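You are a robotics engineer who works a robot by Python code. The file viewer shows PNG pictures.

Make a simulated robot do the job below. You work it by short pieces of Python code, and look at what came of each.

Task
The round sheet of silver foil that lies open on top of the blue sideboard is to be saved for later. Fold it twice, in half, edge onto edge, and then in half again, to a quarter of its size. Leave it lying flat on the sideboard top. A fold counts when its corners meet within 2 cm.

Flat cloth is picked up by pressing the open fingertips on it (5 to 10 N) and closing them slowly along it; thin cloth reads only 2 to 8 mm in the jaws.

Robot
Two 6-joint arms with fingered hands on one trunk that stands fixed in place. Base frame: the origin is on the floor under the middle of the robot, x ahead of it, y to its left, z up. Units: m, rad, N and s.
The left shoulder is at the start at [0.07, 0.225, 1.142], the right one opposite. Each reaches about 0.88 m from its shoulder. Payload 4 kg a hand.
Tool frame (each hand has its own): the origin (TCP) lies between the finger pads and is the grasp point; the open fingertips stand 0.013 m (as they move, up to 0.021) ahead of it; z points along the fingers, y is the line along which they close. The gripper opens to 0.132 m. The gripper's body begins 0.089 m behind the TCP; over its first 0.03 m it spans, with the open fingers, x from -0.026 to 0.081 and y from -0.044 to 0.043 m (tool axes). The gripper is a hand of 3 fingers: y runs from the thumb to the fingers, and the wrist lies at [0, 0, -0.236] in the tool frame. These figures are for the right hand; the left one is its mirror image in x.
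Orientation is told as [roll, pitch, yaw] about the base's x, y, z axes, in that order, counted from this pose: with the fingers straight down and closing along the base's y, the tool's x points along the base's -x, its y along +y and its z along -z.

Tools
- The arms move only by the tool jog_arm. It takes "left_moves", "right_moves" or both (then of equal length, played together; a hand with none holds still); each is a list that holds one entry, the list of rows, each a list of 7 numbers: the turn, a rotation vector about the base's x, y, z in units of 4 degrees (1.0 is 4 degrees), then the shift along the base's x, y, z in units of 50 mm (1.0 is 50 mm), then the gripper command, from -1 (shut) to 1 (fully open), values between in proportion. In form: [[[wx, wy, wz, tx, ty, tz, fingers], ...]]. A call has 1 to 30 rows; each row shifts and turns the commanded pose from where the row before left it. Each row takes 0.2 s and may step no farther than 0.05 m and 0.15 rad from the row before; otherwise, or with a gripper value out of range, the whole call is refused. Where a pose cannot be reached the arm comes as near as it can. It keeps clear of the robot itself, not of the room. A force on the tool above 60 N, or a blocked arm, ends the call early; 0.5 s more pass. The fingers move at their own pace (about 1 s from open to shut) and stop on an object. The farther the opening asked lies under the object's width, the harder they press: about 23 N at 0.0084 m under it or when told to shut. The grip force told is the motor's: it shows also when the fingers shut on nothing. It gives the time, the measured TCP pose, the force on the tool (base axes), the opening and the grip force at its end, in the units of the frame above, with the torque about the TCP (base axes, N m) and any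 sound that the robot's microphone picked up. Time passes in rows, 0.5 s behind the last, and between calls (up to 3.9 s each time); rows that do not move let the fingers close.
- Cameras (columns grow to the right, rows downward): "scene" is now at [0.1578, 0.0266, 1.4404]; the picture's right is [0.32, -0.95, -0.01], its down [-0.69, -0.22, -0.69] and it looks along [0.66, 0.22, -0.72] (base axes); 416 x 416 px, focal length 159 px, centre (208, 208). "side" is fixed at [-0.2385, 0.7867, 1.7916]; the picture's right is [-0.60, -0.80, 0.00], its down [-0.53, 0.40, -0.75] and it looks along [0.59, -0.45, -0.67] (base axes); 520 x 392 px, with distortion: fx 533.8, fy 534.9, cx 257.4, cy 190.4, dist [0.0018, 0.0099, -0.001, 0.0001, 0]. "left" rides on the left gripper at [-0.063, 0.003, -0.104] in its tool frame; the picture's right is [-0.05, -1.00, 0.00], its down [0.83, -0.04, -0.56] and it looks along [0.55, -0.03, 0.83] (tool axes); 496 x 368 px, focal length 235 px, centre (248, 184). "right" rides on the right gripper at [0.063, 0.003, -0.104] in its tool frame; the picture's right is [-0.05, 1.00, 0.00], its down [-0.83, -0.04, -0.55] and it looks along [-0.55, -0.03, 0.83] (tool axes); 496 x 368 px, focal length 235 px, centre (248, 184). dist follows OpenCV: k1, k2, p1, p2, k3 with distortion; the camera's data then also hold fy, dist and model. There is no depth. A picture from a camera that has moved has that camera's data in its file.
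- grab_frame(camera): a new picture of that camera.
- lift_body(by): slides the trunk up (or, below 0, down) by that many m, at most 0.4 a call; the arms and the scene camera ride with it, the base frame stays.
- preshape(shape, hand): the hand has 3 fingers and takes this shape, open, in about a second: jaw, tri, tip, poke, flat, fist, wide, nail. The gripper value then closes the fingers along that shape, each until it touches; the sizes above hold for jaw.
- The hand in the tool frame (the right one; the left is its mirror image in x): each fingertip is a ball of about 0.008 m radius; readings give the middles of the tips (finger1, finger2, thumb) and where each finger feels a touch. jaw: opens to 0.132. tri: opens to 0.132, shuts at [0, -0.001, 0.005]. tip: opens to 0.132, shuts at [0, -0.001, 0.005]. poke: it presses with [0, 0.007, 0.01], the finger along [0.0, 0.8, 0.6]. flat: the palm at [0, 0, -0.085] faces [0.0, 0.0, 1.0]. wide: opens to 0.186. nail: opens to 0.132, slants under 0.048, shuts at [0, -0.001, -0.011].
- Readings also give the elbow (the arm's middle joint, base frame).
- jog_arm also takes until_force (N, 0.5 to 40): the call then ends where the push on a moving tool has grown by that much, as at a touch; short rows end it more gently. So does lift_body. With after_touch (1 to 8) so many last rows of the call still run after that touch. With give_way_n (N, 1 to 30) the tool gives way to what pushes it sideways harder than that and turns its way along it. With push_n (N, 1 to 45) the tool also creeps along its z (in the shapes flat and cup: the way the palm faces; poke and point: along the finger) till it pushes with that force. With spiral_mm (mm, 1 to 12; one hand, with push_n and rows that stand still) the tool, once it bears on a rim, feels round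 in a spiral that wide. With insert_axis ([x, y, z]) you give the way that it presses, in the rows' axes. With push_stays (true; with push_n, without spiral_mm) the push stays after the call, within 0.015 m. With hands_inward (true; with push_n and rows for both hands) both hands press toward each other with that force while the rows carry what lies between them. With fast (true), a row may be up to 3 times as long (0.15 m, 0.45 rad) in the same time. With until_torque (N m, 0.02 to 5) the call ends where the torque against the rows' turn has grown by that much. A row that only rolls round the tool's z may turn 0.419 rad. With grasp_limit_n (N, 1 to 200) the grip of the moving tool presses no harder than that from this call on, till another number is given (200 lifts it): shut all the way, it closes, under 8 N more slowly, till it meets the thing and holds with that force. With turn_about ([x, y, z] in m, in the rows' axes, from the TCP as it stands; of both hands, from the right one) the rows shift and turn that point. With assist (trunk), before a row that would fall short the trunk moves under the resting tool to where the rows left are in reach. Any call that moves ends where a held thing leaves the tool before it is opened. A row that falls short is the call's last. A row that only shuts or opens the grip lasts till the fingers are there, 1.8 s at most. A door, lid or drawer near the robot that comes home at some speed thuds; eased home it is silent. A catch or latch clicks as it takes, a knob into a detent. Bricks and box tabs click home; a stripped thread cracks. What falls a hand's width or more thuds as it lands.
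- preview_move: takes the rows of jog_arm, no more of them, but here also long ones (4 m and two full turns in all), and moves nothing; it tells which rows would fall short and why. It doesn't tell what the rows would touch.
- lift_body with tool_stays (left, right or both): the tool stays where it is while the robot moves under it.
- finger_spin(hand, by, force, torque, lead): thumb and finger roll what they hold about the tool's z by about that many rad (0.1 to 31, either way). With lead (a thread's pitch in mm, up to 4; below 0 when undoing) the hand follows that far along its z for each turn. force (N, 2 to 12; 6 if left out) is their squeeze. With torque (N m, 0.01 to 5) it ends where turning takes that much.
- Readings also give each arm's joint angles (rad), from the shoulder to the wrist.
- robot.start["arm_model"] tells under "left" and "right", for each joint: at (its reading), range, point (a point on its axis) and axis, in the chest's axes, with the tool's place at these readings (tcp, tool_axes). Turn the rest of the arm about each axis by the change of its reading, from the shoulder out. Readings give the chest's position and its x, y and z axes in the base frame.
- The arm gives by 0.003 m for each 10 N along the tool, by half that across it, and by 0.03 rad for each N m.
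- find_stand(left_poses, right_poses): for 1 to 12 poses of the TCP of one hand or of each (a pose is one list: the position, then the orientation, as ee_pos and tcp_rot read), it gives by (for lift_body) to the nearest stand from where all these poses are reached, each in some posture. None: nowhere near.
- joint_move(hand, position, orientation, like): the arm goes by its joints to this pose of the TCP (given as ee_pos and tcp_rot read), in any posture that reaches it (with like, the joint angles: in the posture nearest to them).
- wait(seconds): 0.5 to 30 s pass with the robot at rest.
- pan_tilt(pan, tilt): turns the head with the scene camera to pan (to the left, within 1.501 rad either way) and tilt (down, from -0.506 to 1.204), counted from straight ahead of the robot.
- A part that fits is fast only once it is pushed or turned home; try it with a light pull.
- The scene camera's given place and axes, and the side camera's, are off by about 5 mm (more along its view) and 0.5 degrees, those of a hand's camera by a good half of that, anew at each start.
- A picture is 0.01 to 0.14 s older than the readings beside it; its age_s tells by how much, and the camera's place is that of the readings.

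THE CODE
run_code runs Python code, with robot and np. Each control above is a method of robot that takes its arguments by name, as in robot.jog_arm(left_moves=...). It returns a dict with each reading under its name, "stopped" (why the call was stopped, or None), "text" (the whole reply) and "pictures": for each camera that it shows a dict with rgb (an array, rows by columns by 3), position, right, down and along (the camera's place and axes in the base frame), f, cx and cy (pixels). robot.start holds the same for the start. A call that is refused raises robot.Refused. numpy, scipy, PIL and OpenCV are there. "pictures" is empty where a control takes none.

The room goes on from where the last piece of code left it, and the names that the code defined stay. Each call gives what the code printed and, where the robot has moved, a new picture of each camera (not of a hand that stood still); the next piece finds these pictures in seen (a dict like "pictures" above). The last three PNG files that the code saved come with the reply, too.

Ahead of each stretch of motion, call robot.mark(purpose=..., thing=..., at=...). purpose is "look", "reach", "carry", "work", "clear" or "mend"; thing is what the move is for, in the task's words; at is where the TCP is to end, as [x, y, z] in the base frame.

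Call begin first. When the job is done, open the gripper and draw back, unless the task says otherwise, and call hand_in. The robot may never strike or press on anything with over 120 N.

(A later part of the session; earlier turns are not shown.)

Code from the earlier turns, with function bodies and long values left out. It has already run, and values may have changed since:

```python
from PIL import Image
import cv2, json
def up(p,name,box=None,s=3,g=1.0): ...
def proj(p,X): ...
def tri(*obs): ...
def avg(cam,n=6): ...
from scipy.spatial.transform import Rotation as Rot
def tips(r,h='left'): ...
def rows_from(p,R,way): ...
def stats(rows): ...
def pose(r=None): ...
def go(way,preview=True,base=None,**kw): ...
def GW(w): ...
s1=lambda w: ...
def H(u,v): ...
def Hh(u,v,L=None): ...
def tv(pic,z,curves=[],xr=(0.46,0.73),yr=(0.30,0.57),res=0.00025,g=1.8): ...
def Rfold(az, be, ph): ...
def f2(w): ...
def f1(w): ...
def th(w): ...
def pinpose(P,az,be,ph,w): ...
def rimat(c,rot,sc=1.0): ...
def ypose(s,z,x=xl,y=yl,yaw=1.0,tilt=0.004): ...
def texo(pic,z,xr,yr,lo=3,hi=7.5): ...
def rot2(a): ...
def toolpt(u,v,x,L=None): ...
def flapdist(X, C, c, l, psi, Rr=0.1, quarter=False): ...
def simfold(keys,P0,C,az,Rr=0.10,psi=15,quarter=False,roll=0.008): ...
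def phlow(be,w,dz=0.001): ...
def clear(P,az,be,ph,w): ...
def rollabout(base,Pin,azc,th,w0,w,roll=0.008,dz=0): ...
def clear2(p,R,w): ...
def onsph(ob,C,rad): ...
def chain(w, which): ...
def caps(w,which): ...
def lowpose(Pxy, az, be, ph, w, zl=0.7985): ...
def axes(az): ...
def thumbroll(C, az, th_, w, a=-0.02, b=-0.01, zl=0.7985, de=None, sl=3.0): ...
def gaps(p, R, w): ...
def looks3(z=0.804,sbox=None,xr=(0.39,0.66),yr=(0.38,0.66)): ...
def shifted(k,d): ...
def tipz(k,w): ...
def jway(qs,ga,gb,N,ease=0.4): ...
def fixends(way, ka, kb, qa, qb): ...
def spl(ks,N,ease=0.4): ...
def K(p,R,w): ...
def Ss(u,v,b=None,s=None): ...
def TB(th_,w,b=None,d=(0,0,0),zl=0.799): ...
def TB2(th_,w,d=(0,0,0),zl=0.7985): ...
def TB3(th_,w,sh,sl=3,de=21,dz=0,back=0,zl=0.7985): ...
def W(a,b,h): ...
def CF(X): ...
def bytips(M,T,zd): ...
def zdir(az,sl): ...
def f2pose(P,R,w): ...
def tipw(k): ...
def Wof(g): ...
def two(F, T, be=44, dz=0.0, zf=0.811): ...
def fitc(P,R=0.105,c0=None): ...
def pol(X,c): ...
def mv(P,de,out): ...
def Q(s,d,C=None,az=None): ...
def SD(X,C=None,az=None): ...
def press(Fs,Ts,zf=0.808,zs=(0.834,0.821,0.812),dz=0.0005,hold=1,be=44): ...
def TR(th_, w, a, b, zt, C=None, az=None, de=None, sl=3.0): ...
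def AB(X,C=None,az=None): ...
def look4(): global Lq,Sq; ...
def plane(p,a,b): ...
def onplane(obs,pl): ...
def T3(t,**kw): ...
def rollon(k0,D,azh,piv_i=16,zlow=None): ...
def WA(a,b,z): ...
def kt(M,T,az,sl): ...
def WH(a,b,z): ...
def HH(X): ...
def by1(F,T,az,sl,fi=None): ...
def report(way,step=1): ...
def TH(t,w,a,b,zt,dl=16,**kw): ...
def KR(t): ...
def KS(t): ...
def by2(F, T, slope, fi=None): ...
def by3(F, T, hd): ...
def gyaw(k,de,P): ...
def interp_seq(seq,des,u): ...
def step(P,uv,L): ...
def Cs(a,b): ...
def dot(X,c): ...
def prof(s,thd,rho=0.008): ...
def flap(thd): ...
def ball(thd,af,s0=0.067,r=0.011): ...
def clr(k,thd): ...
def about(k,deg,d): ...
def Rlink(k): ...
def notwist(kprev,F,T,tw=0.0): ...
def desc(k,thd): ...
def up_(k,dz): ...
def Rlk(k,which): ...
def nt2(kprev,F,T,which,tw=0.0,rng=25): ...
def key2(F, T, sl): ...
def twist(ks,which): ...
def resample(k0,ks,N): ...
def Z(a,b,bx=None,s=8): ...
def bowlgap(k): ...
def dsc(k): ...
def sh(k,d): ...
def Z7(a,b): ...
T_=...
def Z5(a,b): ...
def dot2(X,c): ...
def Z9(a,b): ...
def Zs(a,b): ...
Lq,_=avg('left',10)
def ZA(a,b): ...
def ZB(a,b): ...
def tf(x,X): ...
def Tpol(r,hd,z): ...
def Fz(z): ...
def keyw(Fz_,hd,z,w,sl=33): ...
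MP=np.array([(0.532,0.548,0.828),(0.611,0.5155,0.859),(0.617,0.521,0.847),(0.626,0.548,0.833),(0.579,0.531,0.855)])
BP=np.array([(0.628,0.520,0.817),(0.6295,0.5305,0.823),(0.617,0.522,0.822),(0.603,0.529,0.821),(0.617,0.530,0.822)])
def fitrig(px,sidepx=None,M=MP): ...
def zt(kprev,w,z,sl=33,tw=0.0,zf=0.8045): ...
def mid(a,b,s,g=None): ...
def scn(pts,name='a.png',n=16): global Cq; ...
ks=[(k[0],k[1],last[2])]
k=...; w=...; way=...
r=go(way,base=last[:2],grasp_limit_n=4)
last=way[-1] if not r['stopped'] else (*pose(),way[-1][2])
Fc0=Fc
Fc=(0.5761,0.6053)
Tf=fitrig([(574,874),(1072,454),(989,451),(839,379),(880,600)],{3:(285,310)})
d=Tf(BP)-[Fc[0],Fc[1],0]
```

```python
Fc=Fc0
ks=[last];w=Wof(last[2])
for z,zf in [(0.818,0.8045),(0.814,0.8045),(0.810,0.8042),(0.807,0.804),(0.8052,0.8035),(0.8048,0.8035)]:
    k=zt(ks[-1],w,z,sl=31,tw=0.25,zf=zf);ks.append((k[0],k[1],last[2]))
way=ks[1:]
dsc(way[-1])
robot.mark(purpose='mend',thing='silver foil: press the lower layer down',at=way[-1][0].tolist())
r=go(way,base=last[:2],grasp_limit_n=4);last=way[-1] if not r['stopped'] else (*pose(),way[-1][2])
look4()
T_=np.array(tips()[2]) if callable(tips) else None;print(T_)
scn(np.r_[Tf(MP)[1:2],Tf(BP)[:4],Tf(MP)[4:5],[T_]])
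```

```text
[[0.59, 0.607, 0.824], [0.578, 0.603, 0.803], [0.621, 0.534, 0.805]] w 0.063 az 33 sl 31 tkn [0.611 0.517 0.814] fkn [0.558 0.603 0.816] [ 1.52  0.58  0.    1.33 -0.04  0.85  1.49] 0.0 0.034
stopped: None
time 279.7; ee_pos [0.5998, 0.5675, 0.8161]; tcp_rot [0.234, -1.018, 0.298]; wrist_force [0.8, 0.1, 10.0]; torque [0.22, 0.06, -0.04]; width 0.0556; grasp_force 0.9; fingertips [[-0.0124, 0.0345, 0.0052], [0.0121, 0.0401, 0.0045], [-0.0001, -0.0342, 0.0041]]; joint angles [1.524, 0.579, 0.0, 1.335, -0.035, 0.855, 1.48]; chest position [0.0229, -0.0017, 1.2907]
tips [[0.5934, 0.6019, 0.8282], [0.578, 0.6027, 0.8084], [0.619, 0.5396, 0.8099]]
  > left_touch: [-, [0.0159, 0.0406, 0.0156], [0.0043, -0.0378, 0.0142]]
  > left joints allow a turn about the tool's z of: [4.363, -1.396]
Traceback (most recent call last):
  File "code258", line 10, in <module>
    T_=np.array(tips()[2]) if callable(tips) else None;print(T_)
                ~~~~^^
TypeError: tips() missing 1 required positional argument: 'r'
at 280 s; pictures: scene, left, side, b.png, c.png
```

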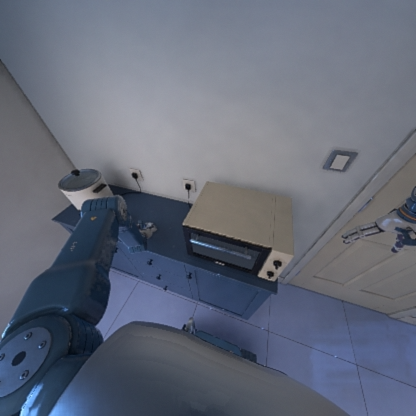

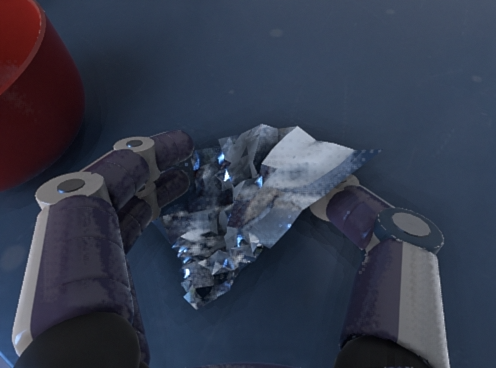

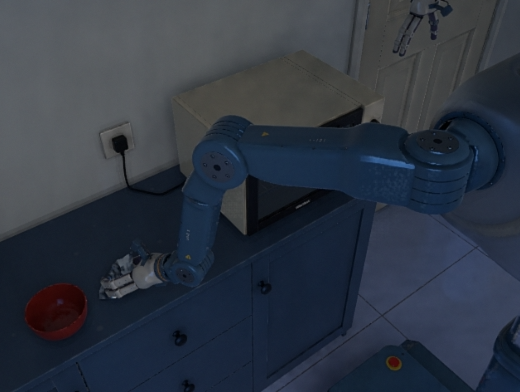

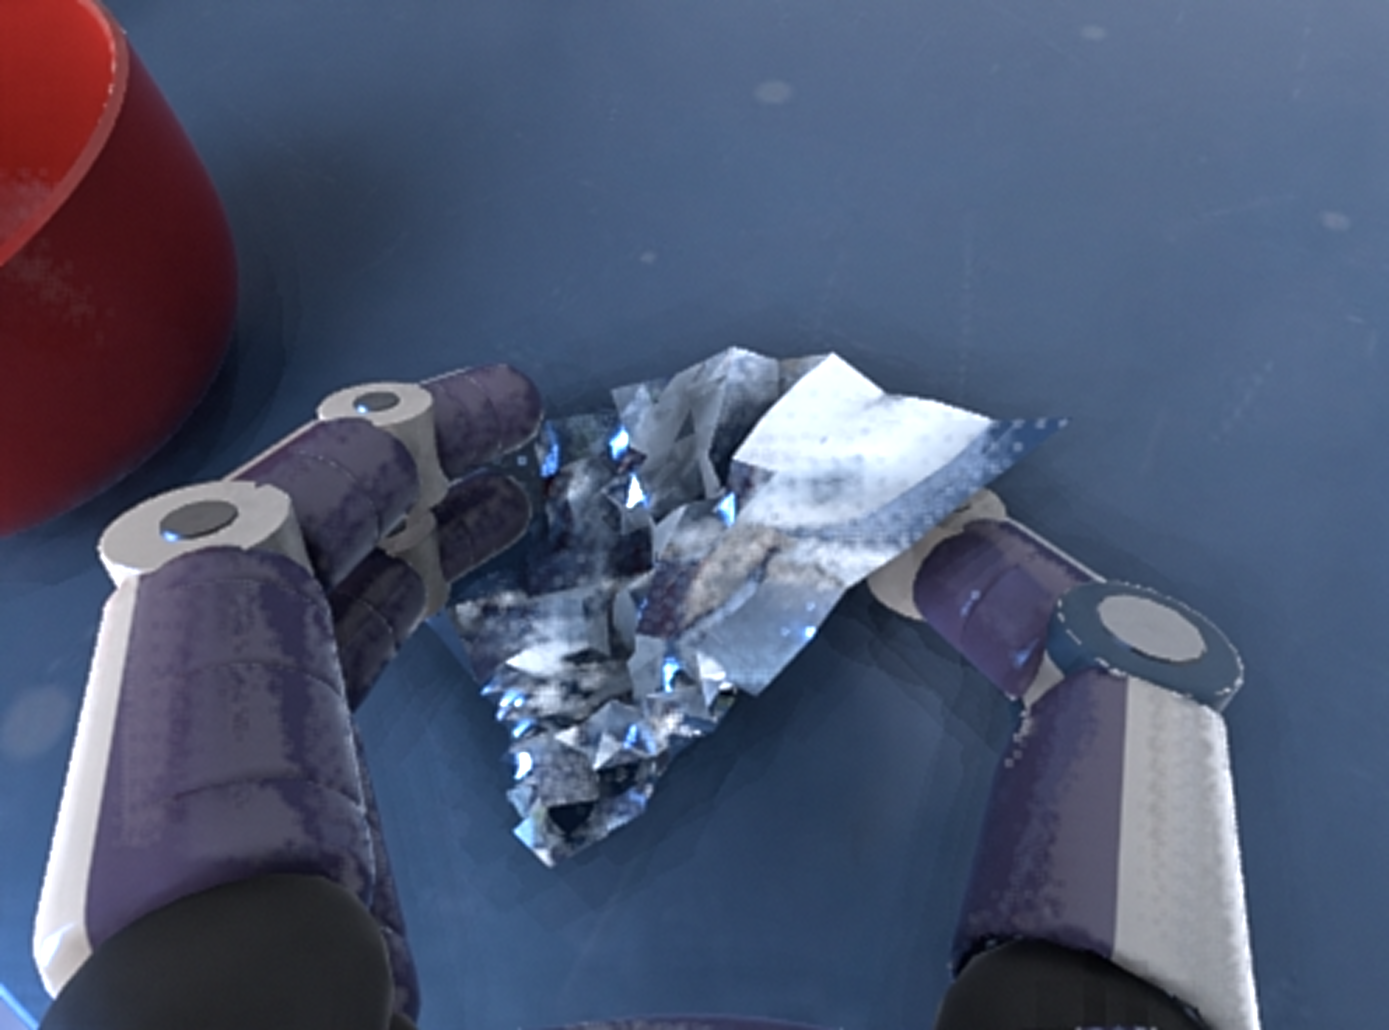

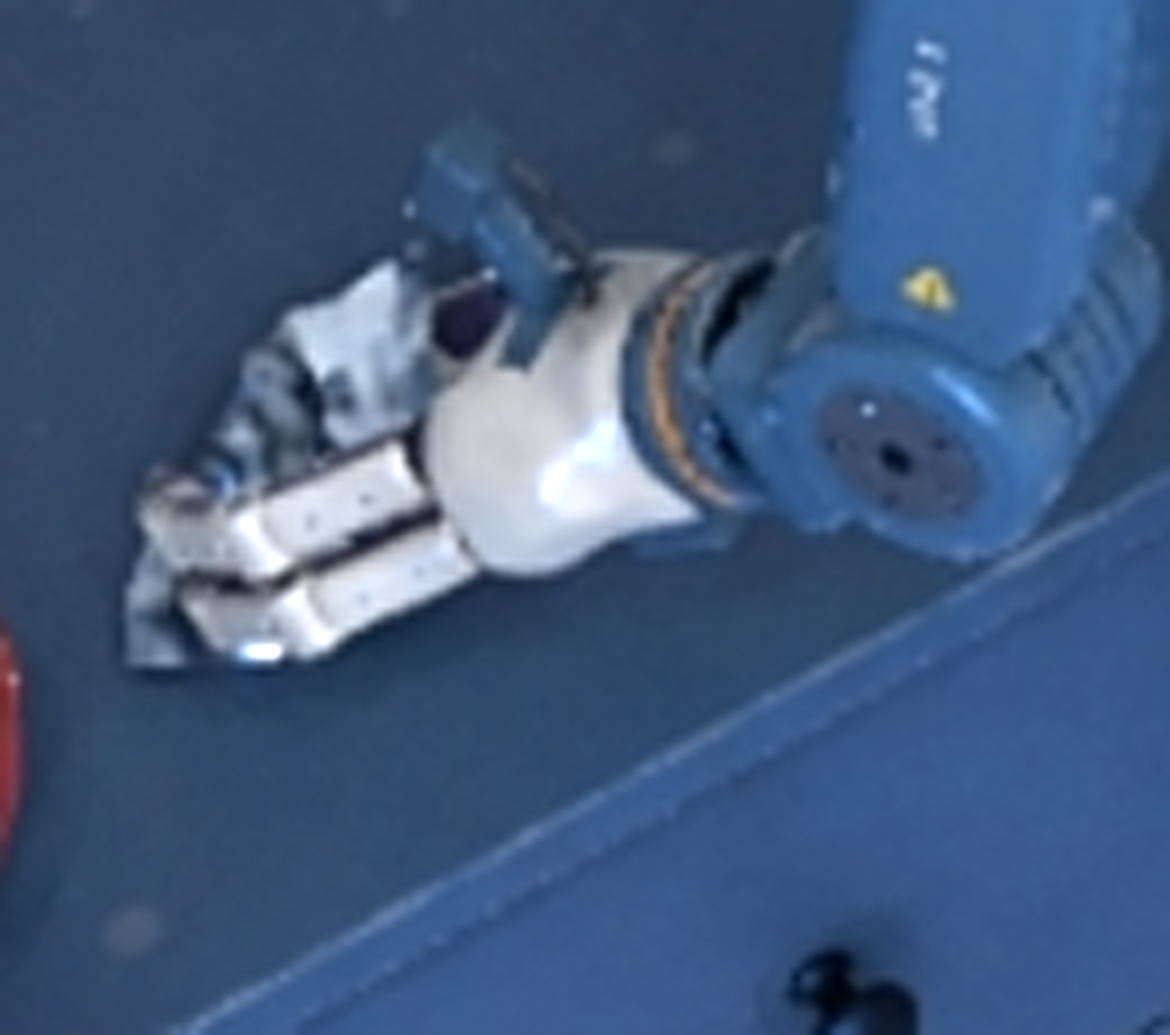

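```python
Fc=(0.578,0.6027);T_=np.array([0.619, 0.5396, 0.8099])
Tf=fitrig([(551,868),(1071,421),(995,420),(834,353),(850,587)],{3:(281,322),1:(410,245)})
print(Tf(MP).round(3));print(Tf(BP).round(3))
scn(np.r_[Tf(MP)[1:2],Tf(BP)[:4],Tf(MP)[4:5],[T_]],n=24)
up(Lq,'b.png',box=(270,120,420,260),s=7,g=2.6)
```

```text
[ 6.7 -0.1  1.4] [0.0015 0.0072 0.0009] [ 0.7  0.7 -1.5  0.3  1.2 -1.3  0.9  0.6 -0.6 -0.6  0.7  3.6  0.9  1.6
  1.2  2.6 -0.3]
[[0.535 0.551 0.822]
 [0.615 0.517 0.849]
 [0.62  0.524 0.838]
 [0.629 0.553 0.828]
 [0.582 0.533 0.847]]
[[0.631 0.527 0.808]
 [0.633 0.537 0.816]
 [0.62  0.528 0.814]
 [0.606 0.535 0.813]
 [0.62  0.536 0.814]]
at 280 s; pictures: a.png, b.png
```

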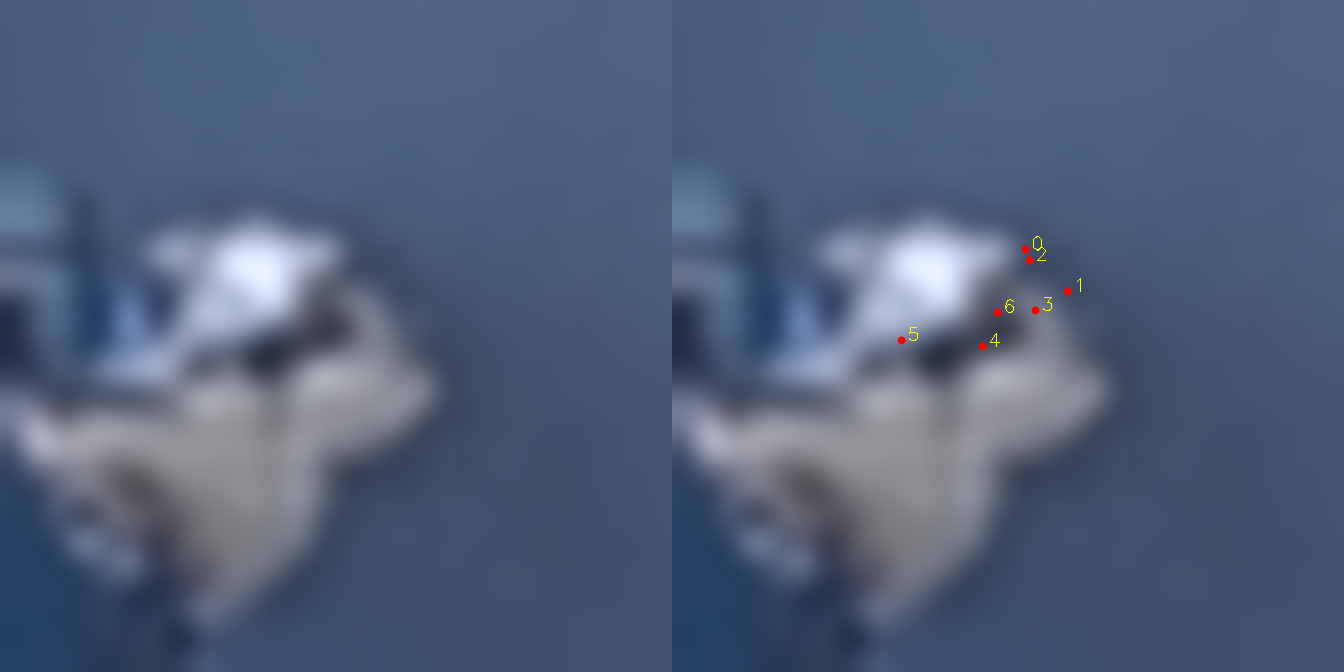

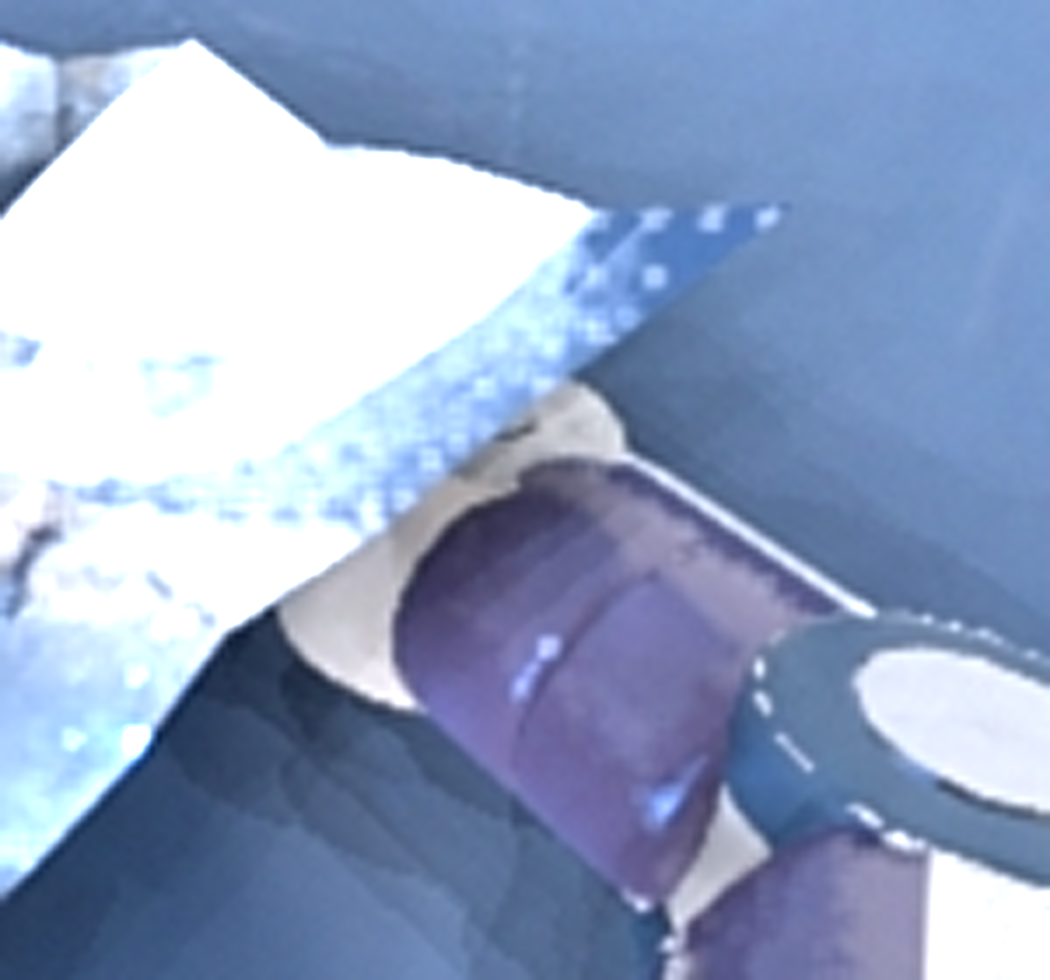

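```python
Fc=(0.578,0.6028)
d=tipw(last)[2]-tipw(last)[1];h0=np.degrees(np.arctan2(d[1],d[0]))
k0=keyw(0.8037,h0,0.8032,0.063,31);k0=(k0[0],k0[1],last[2])
k1=zt(k0,0.0678,0.8034,sl=31,zf=0.8037,tw=-1.0)
dsc(k1)
way=[k0,k0,mid(k0,k1,0.7,g=k1[2]),k1]
robot.mark(purpose='mend',thing='silver foil: draw the pleat out of the lower layer',at=way[-1][0].tolist())
r=go(way,base=last[:2],grasp_limit_n=4);last=way[-1] if not r['stopped'] else (*pose(),way[-1][2])
look4();T_=np.array(tips(r)[2])
scn(np.r_[Tf(MP)[1:2],Tf(BP)[:4],Tf(MP)[4:5],[T_]],n=24)
```

```text
[[0.59, 0.606, 0.824], [0.578, 0.603, 0.804], [0.618, 0.527, 0.803]] w 0.068 az 29 sl 31 tkn [0.606 0.512 0.813] fkn [0.558 0.603 0.816] [ 1.52  0.6   0.    1.34 -0.14  0.87  1.5 ] 0.0 0.035
stopped: None
time 281.0; ee_pos [0.5972, 0.5653, 0.8165]; tcp_rot [0.225, -1.029, 0.237]; wrist_force [-0.3, 3.4, 12.0]; torque [-0.21, -0.27, 0.04]; width 0.0645; grasp_force 0.0; fingertips [[-0.0123, 0.0421, 0.0055], [0.011, 0.042, 0.005], [-0.0001, -0.0392, 0.0031]]; joint angles [1.52, 0.606, 0.0, 1.339, -0.143, 0.873, 1.511]; chest position [0.022, -0.001, 1.2911]
tips [[0.5901, 0.6071, 0.8291], [0.5781, 0.6039, 0.8094], [0.6159, 0.5312, 0.8105]]
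  > left_touch: [-, [0.0165, 0.0423, 0.0149], [0.0055, -0.0438, 0.0132]]
  > left joints allow a turn about the tool's z of: [4.538, -1.396]
at 281 s; pictures: scene, left, side, b.png, c.png, a.png
```

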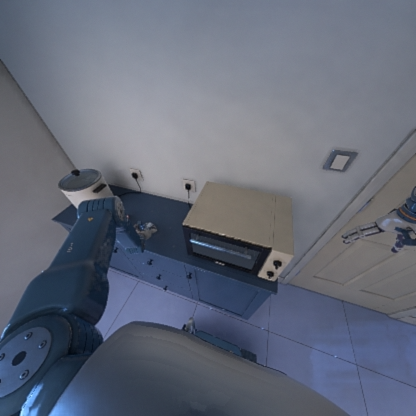

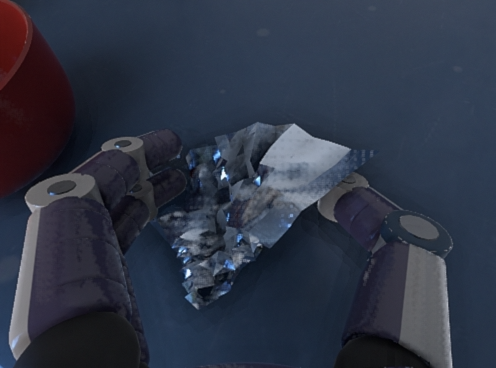

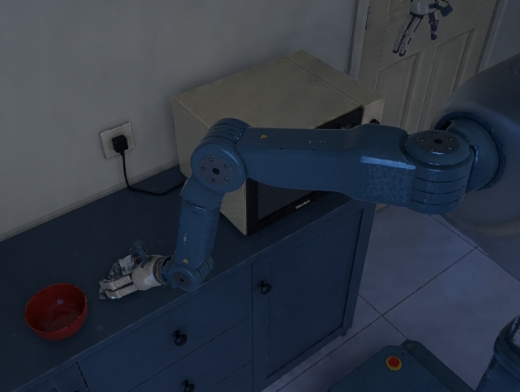

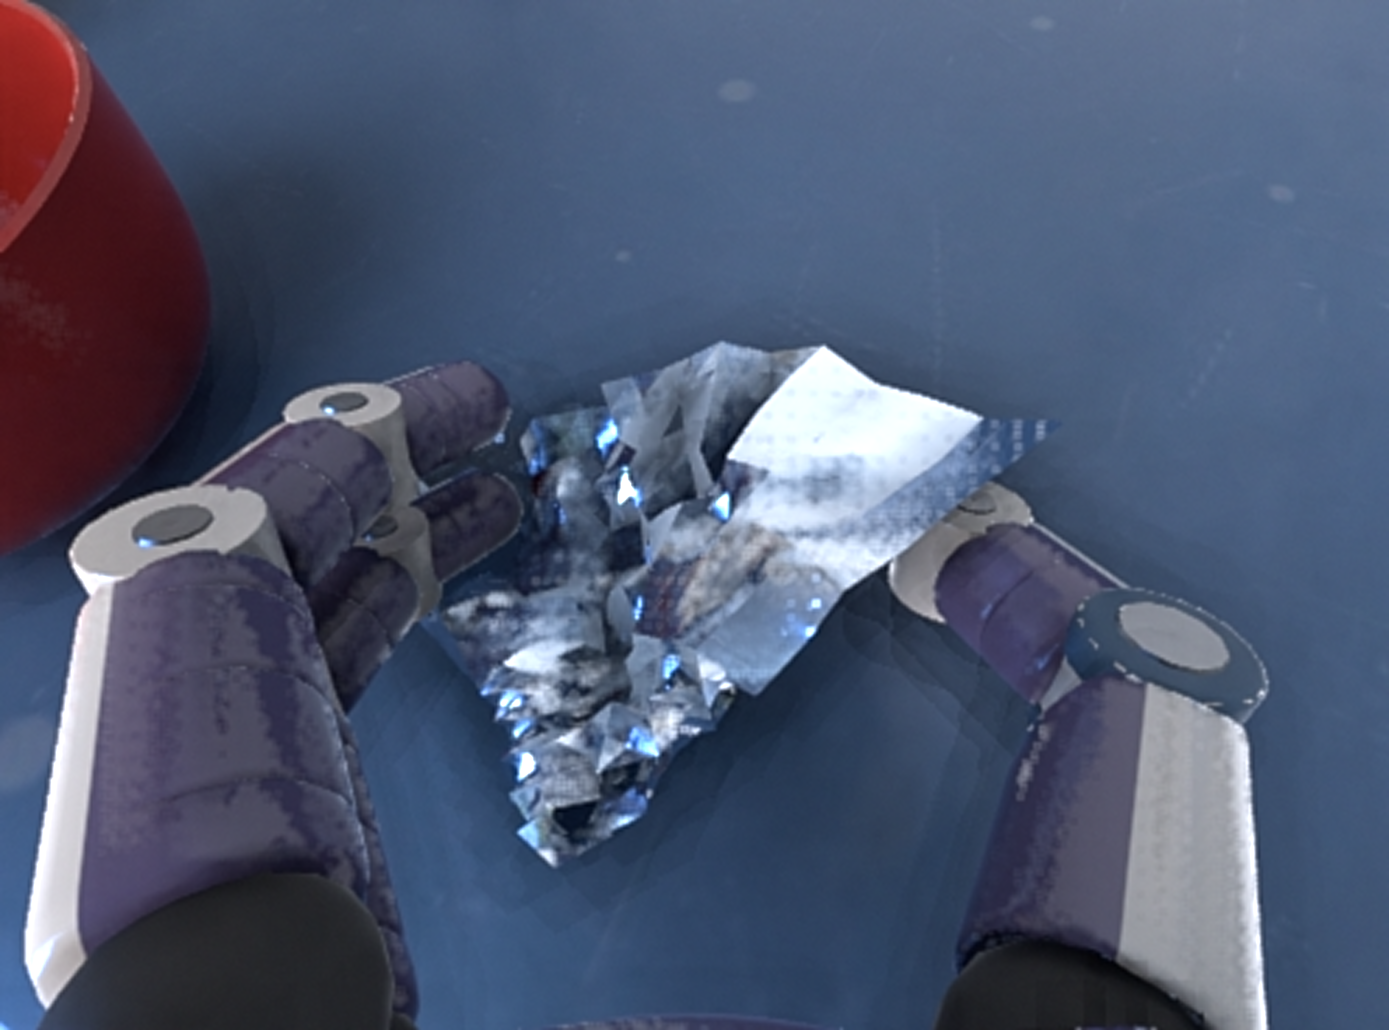

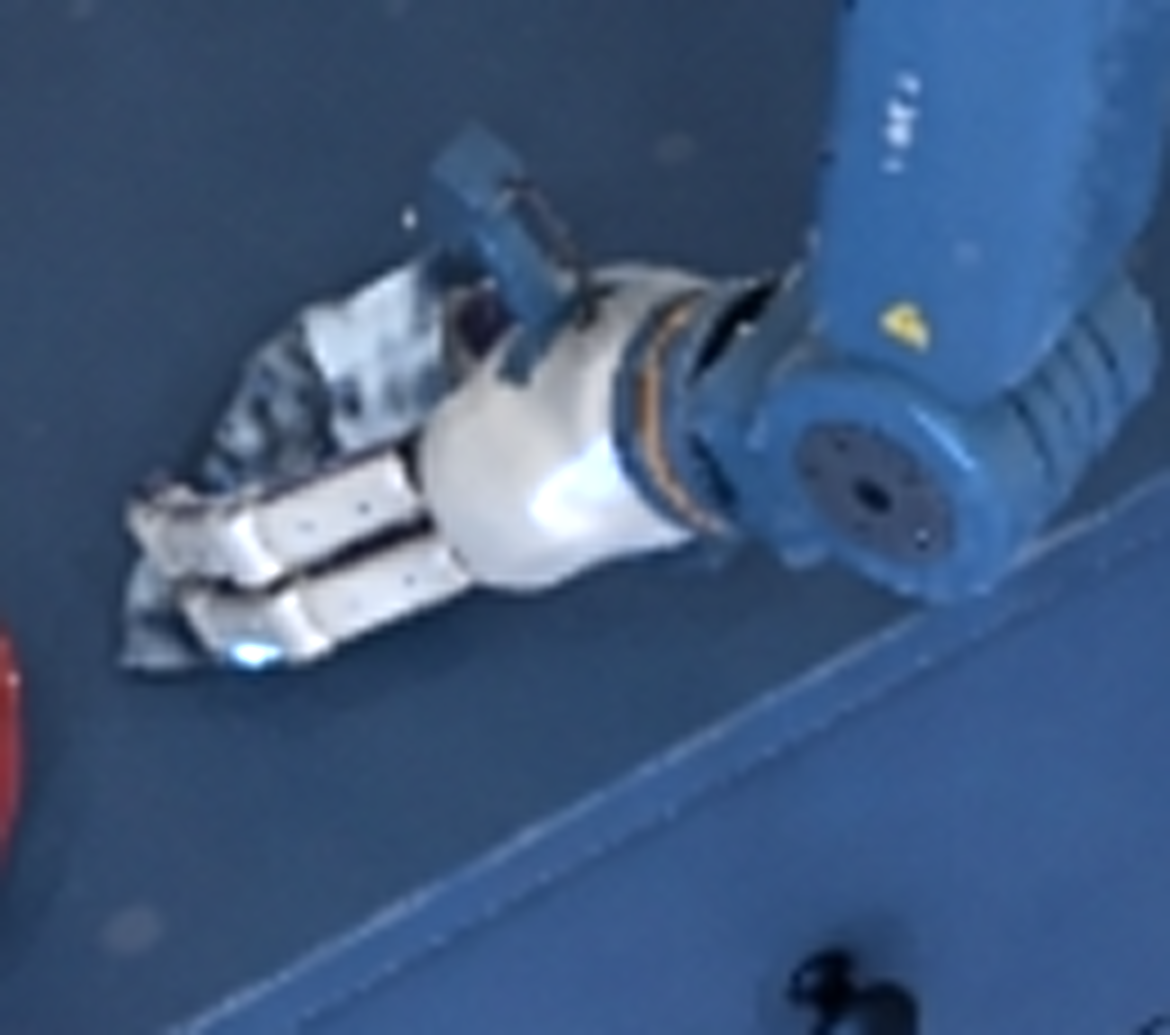

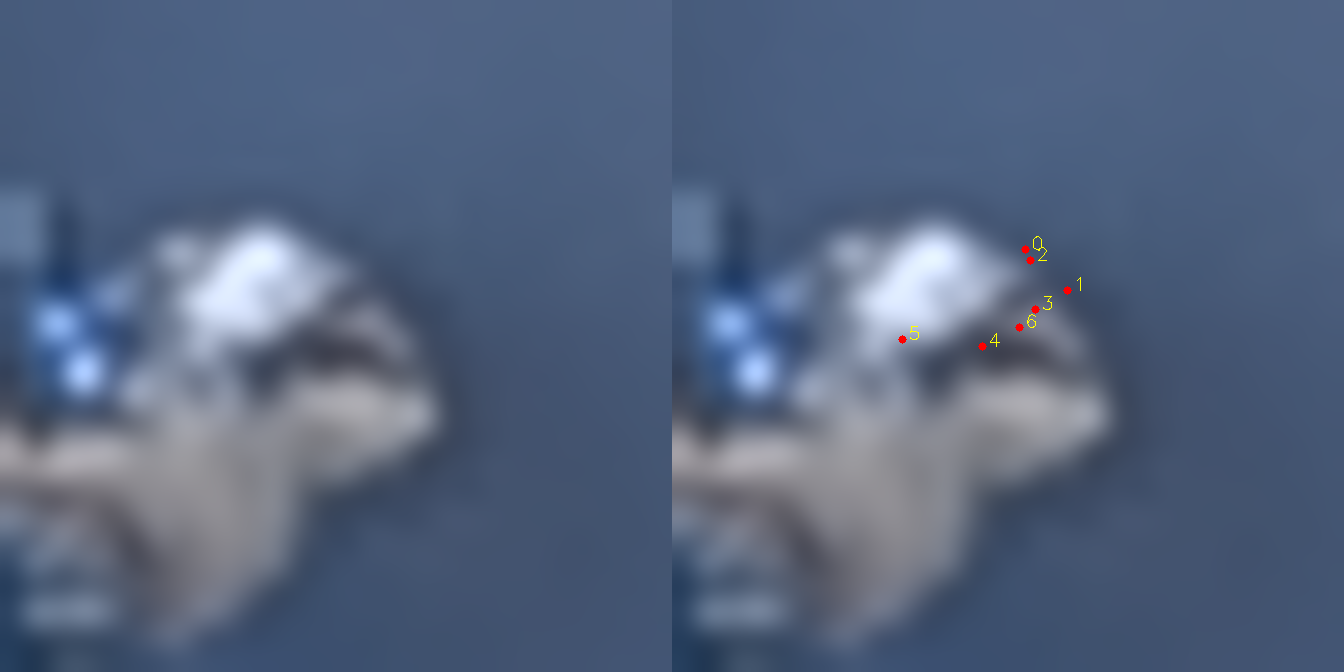

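```python
print((proj(Lq,[(0.626,0.517,0.805),(0.631,0.527,0.808),(0.603,0.527,0.805)])+.5)*2.8)
ks=[last]
for w in (0.0724,0.077):
    ks.append(zt(ks[-1],w,0.8036,sl=31,zf=0.803,tw=0.8))
way=[mid(ks[0],ks[1],0.6,g=ks[1][2]),ks[1],mid(ks[1],ks[2],0.6,g=ks[2][2]),ks[2]]
dsc(way[-1])
robot.mark(purpose='mend',thing='silver foil: draw the pleat out of the lower layer',at=way[-1][0].tolist())
r=go(way,base=last[:2],grasp_limit_n=4);last=way[-1] if not r['stopped'] else (*pose(),way[-1][2])
look4();T_=np.array(tips(r)[2])
scn(np.r_[Tf(MP)[1:2],Tf(BP)[:4],Tf(MP)[4:5],[T_]],n=24)
```

```text
[[978.06739767 481.51324509]
 [939.78538143 436.20433797]
 [889.62832487 560.26247859]]
[[0.59, 0.605, 0.823], [0.578, 0.603, 0.803], [0.616, 0.516, 0.804]] w 0.077 az 24 sl 31 tkn [0.601 0.504 0.814] fkn [0.558 0.602 0.815] [ 1.52  0.63  0.    1.34 -0.27  0.88  1.55] 0.0 0.036
stopped: None
time 282.3; ee_pos [0.5967, 0.5553, 0.8156]; tcp_rot [0.181, -1.027, 0.203]; wrist_force [2.3, -1.3, 11.5]; torque [-0.17, -0.19, 0.08]; width 0.0771; grasp_force 2.9; fingertips [[-0.0123, 0.0435, 0.0045], [0.012, 0.0485, 0.0058], [0.0002, -0.0489, 0.0036]]; joint angles [1.522, 0.637, 0.0, 1.344, -0.276, 0.878, 1.564]; chest position [0.0236, -0.0028, 1.292]
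tips [[0.5913, 0.5987, 0.8279], [0.5783, 0.6013, 0.8069], [0.6165, 0.5109, 0.809]]
  > left_touch: [-, [0.0159, 0.0497, 0.0145], [0.0054, -0.0553, 0.0133]]
  > left joints allow a turn about the tool's z of: [4.538, -1.396]
at 282 s; pictures: scene, left, side, b.png, c.png, a.png
```

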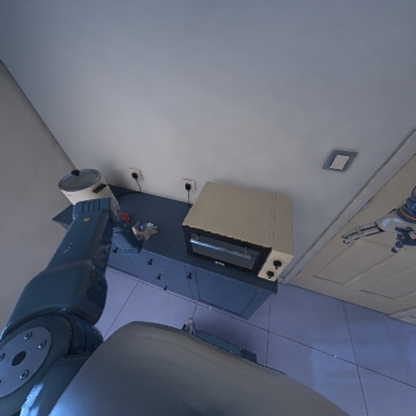

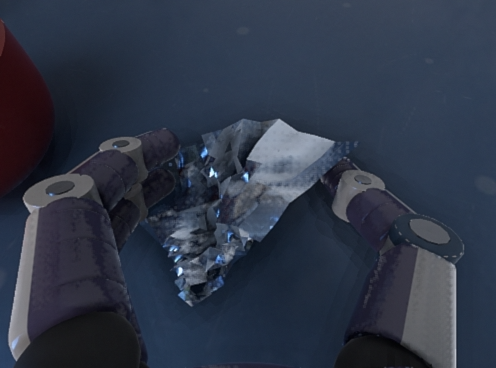

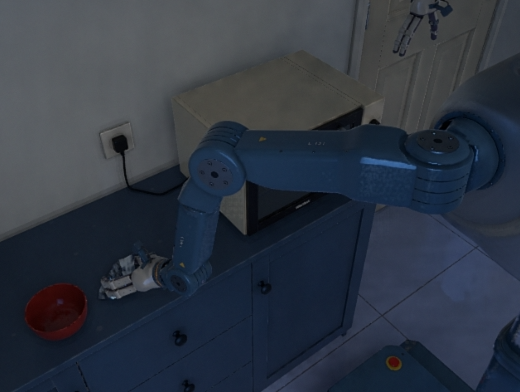

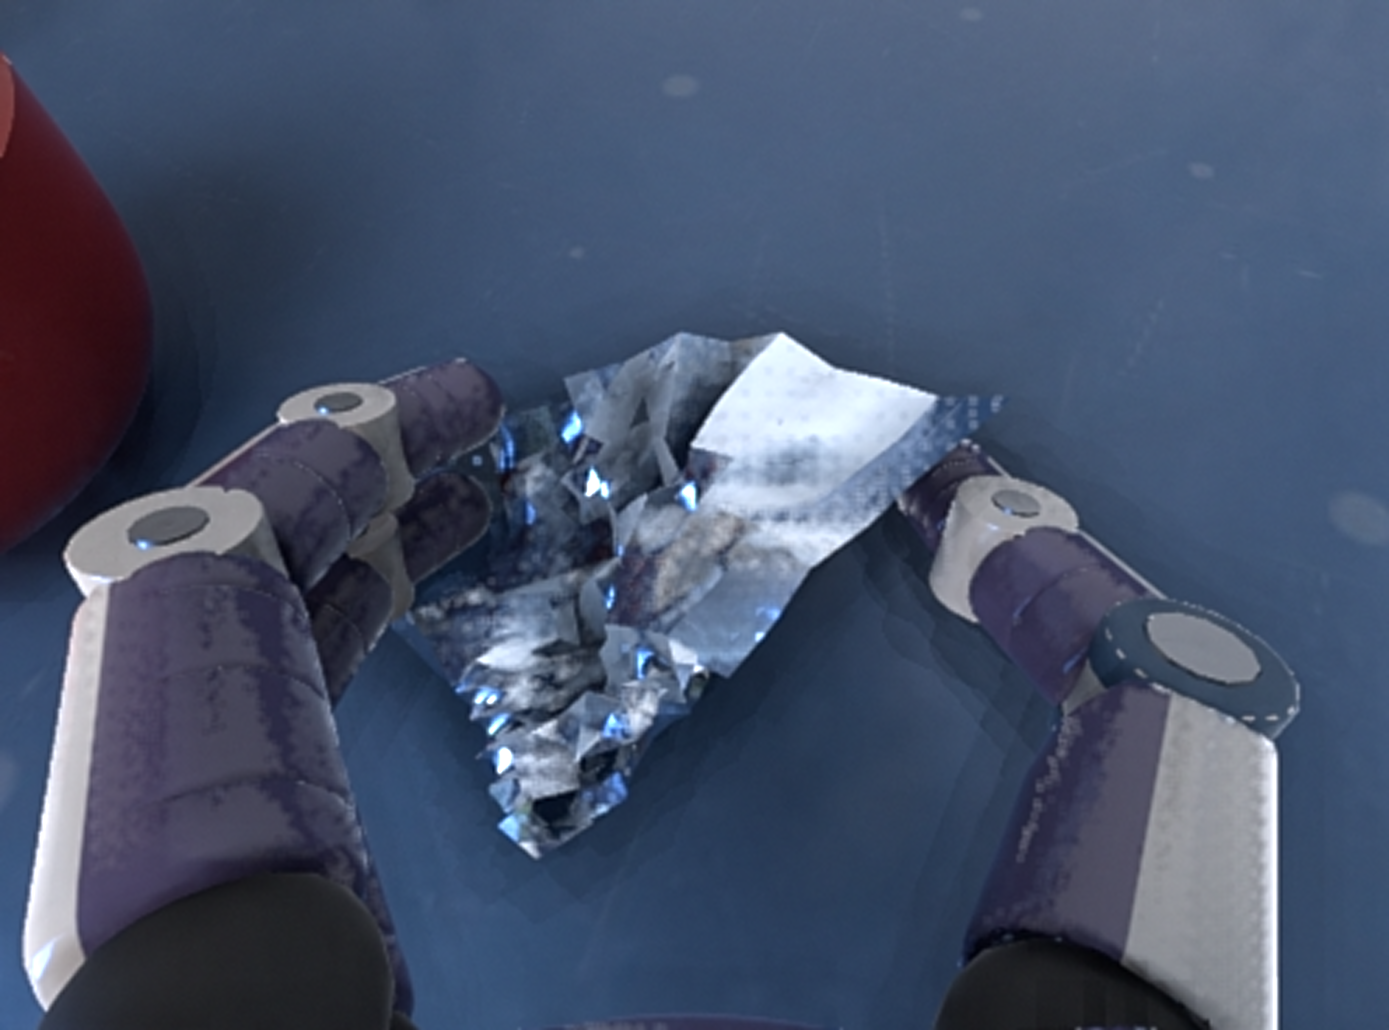

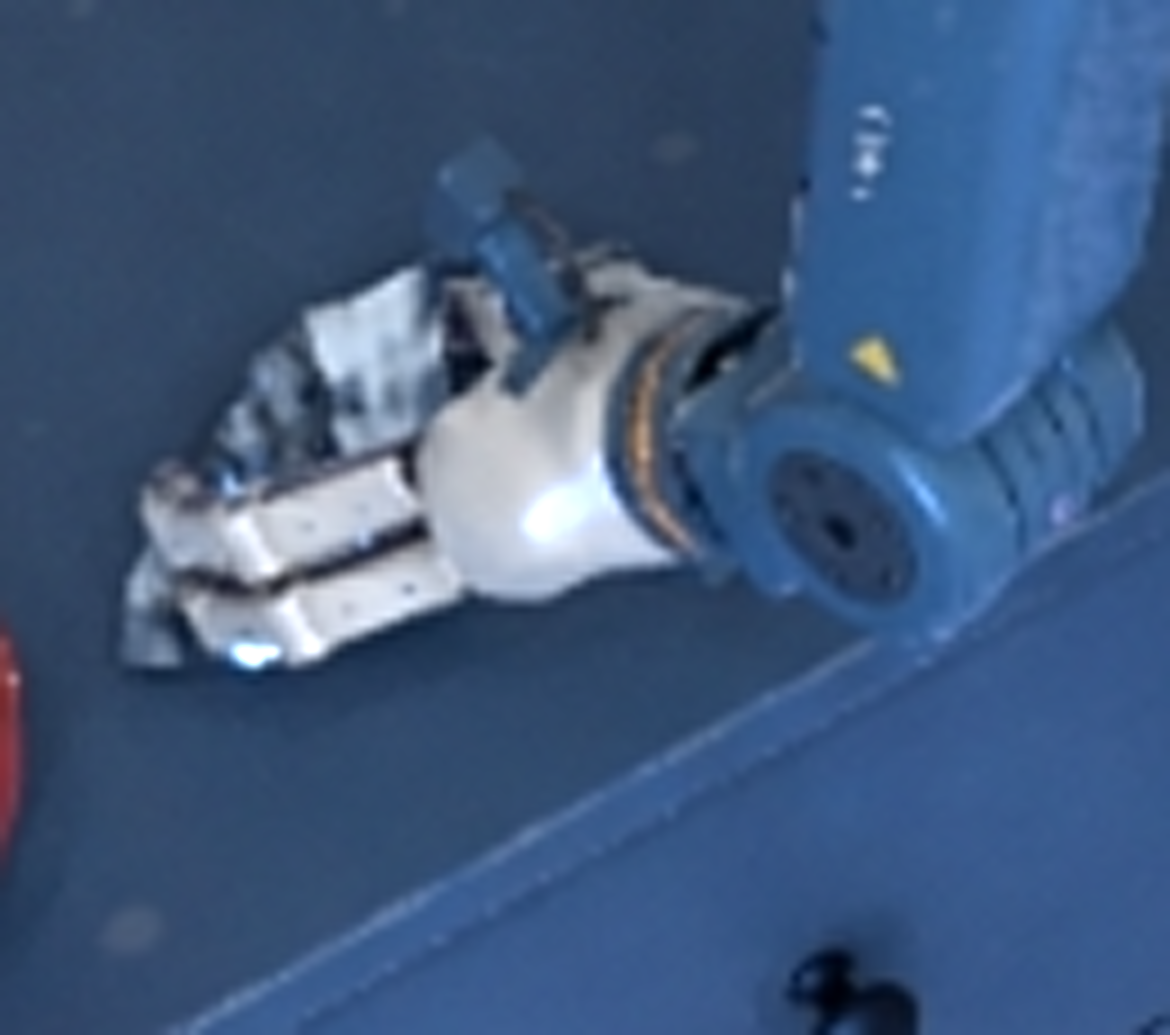

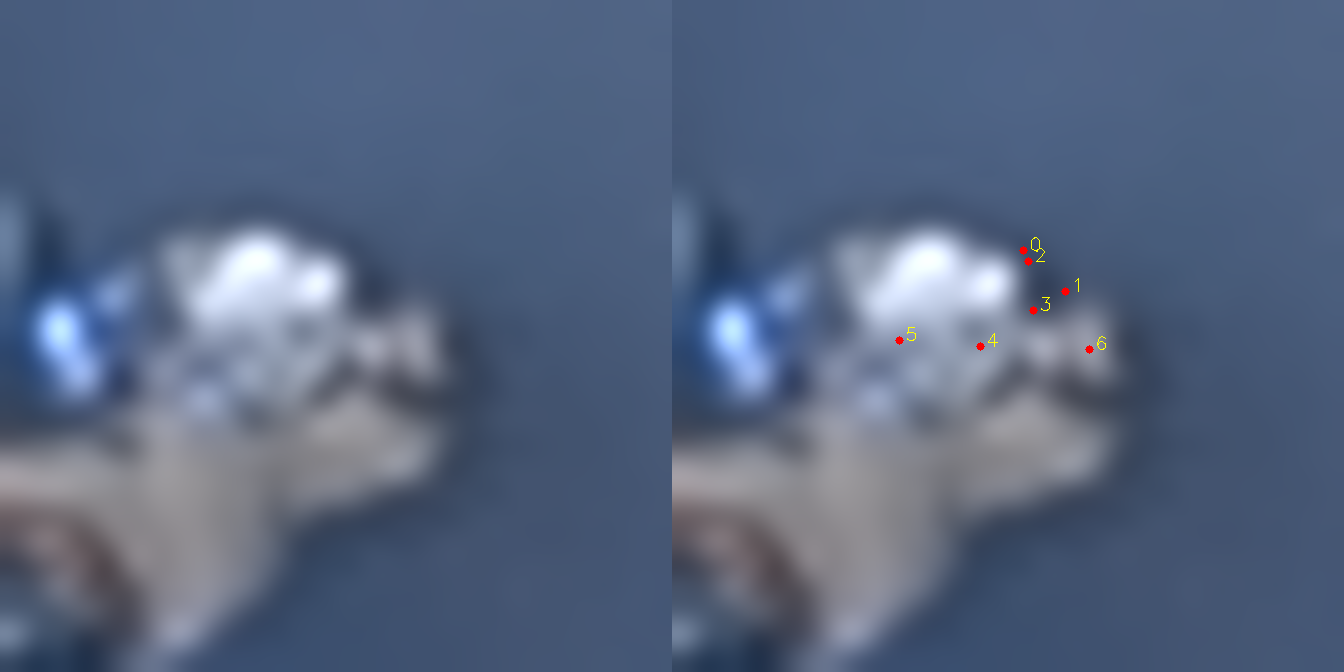

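```python
Lq,f=avg('left',12)
bx=(270,120,400,240)
im=Lq['rgb'][bx[1]:bx[3],bx[0]:bx[2]]
im=cv2.resize(im,None,fx=9,fy=9,interpolation=cv2.INTER_CUBIC)
Image.fromarray((np.clip(im/110,0,1)**0.7*255).astype(np.uint8)).save('b.png')
Fc=(0.5783,0.6013)
Tf=fitrig([(538,861),(1012,396),(939,396),(782,332),(808,570)],{3:(303,313)})
print(Tf(MP).round(3));print(Tf(BP).round(3));print((proj(Lq,Tf(BP))+.5)*2.8)
```

```text
[ 7.2 -3.5 -1.9] [0.0025 0.0064 0.0018] [ 0.8  0.5 -1.8  0.2  1.7 -1.6  1.3  1.3 -0.7  0.1  1.3  3.2  1.8  1.
  1.8]
[[0.531 0.553 0.82 ]
 [0.607 0.514 0.851]
 [0.614 0.521 0.84 ]
 [0.625 0.549 0.83 ]
 [0.576 0.531 0.847]]
[[0.627 0.523 0.811]
 [0.628 0.533 0.819]
 [0.616 0.525 0.816]
 [0.602 0.533 0.815]
 [0.616 0.533 0.817]]
[[905.0812125  427.2348639 ]
 [867.07141732 386.01804541]
 [886.45882028 458.09264414]
 [825.21964904 508.32097973]
 [846.80254926 441.74471219]]
at 282 s; pictures: b.png
```

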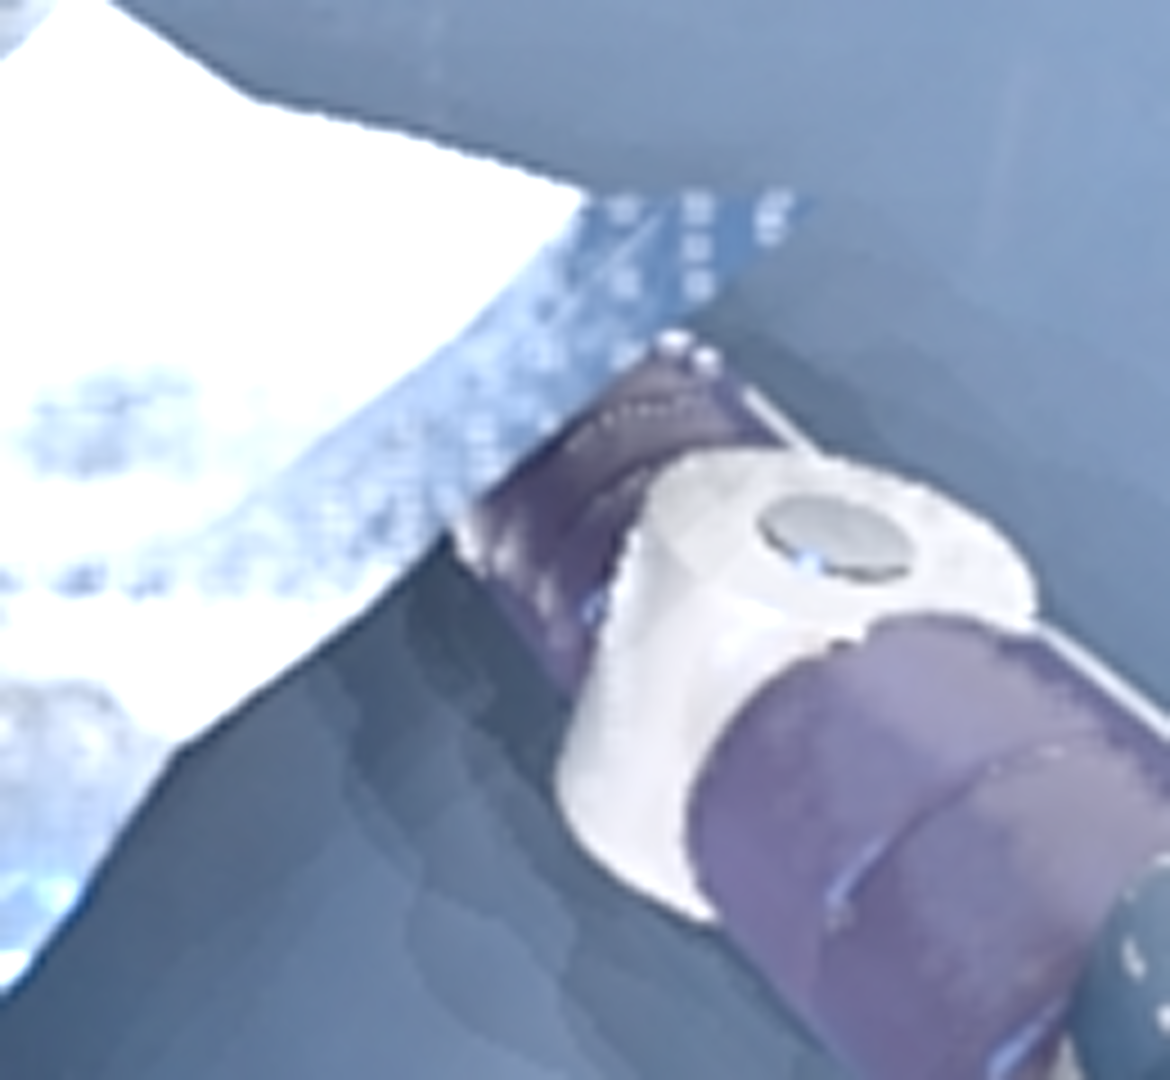

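```python
Fc=(0.578,0.6025)
k1=zt(last,0.088,0.809,sl=31,zf=0.8045);k2=zt(k1,0.098,0.813,sl=31,zf=0.8045);k3=zt(k2,0.106,0.815,sl=31,zf=0.805)
def kpose(p,az,sl,w,roll=0):
    z=np.array([np.cos(np.radians(az))*np.cos(np.radians(sl)),np.sin(np.radians(az))*np.cos(np.radians(sl)),-np.sin(np.radians(sl))])
    y=np.array([-np.sin(np.radians(az)),np.cos(np.radians(az)),0]);R=np.c_[np.cross(y,z),y,z]
    R=Rot.from_rotvec(z*np.radians(roll)).as_matrix()@R
    return (np.array(p,float),R,GW(w))
kL=kpose((0.570,0.455,0.832),42,28,0.106);kL=(kL[0],kL[1],k3[2])
ka=up_(k3,0.02);kb=mid(up_(k3,0.05),up_(kL,0.035),0.22);kc=mid(up_(k3,0.05),up_(kL,0.03),0.7)
way=[k1,k2,k3,up_(k3,0.003),up_(k3,0.006),up_(k3,0.011)]+spl([up_(k3,0.011),sh(k3,(-0.002,-0.003,0.034)),kb,kc,kL],10,0.4)
for k in way: print(tipw(k)[1:].round(3).tolist(),gaps(k[0],k[1],Wof(k[2])),bowlgap(k))
print(stats(rows_from(*last[:2],way)), robot.preview_move(left_moves=[rows_from(*last[:2],way)])['text'][:200])
```

```text
[[0.578, 0.603, 0.804], [0.609, 0.502, 0.809]] ([0.017, -0.003, 0.033, 0.035, 0.101, 0.053], 0.21) 0.037
[[0.578, 0.603, 0.804], [0.603, 0.49, 0.813]] ([0.017, -0.003, 0.037, 0.038, 0.104, 0.057], 0.22) 0.037
[[0.578, 0.603, 0.805], [0.602, 0.482, 0.815]] ([0.018, -0.003, 0.039, 0.04, 0.106, 0.058], 0.216) 0.037
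[[0.578, 0.603, 0.808], [0.602, 0.482, 0.818]] ([0.021, 0.0, 0.042, 0.043, 0.109, 0.061], 0.216) 0.037
[[0.578, 0.603, 0.811], [0.602, 0.482, 0.821]] ([0.024, 0.003, 0.045, 0.046, 0.112, 0.064], 0.216) 0.037
[[0.578, 0.603, 0.816], [0.602, 0.482, 0.826]] ([0.029, 0.008, 0.05, 0.051, 0.117, 0.069], 0.216) 0.037
[[0.577, 0.602, 0.828], [0.601, 0.481, 0.838]] ([0.041, 0.02, 0.062, 0.063, 0.129, 0.081], 0.216) 0.038
[[0.576, 0.599, 0.841], [0.6, 0.478, 0.851]] ([0.054, 0.033, 0.074, 0.076, 0.142, 0.094], 0.212) 0.041
[[0.571, 0.589, 0.851], [0.603, 0.47, 0.861]] ([0.064, 0.043, 0.084, 0.085, 0.152, 0.103], 0.199) 0.051
[[0.564, 0.576, 0.857], [0.607, 0.46, 0.867]] ([0.07, 0.049, 0.09, 0.091, 0.157, 0.107], 0.174) 0.063
[[0.556, 0.561, 0.86], [0.61, 0.45, 0.87]] ([0.073, 0.052, 0.092, 0.093, 0.16, 0.109], 0.149) 0.075
[[0.549, 0.547, 0.858], [0.611, 0.44, 0.868]] ([0.071, 0.05, 0.09, 0.09, 0.158, 0.106], 0.126) 0.088
[[0.543, 0.533, 0.851], [0.612, 0.431, 0.862]] ([0.064, 0.043, 0.083, 0.083, 0.151, 0.098], 0.104) 0.101
[[0.537, 0.52, 0.841], [0.613, 0.423, 0.851]] ([0.054, 0.033, 0.072, 0.072, 0.14, 0.086], 0.084) 0.113
[[0.532, 0.508, 0.829], [0.614, 0.416, 0.84]] ([0.042, 0.021, 0.06, 0.06, 0.128, 0.073], 0.067) 0.124
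[[0.529, 0.499, 0.819], [0.615, 0.411, 0.83]] ([0.032, 0.011, 0.05, 0.05, 0.118, 0.062], 0.054) 0.133
n 16 max turn 0.115 max step 0.0152 every row is in reach
left fingertips at the last pose, as now bent (base frame): [[0.548, 0.492, 0.84], [0.537, 0.488, 0.818], [0.605, 0.419, 0.83]]
at 282 s; pictures: scene, side
```

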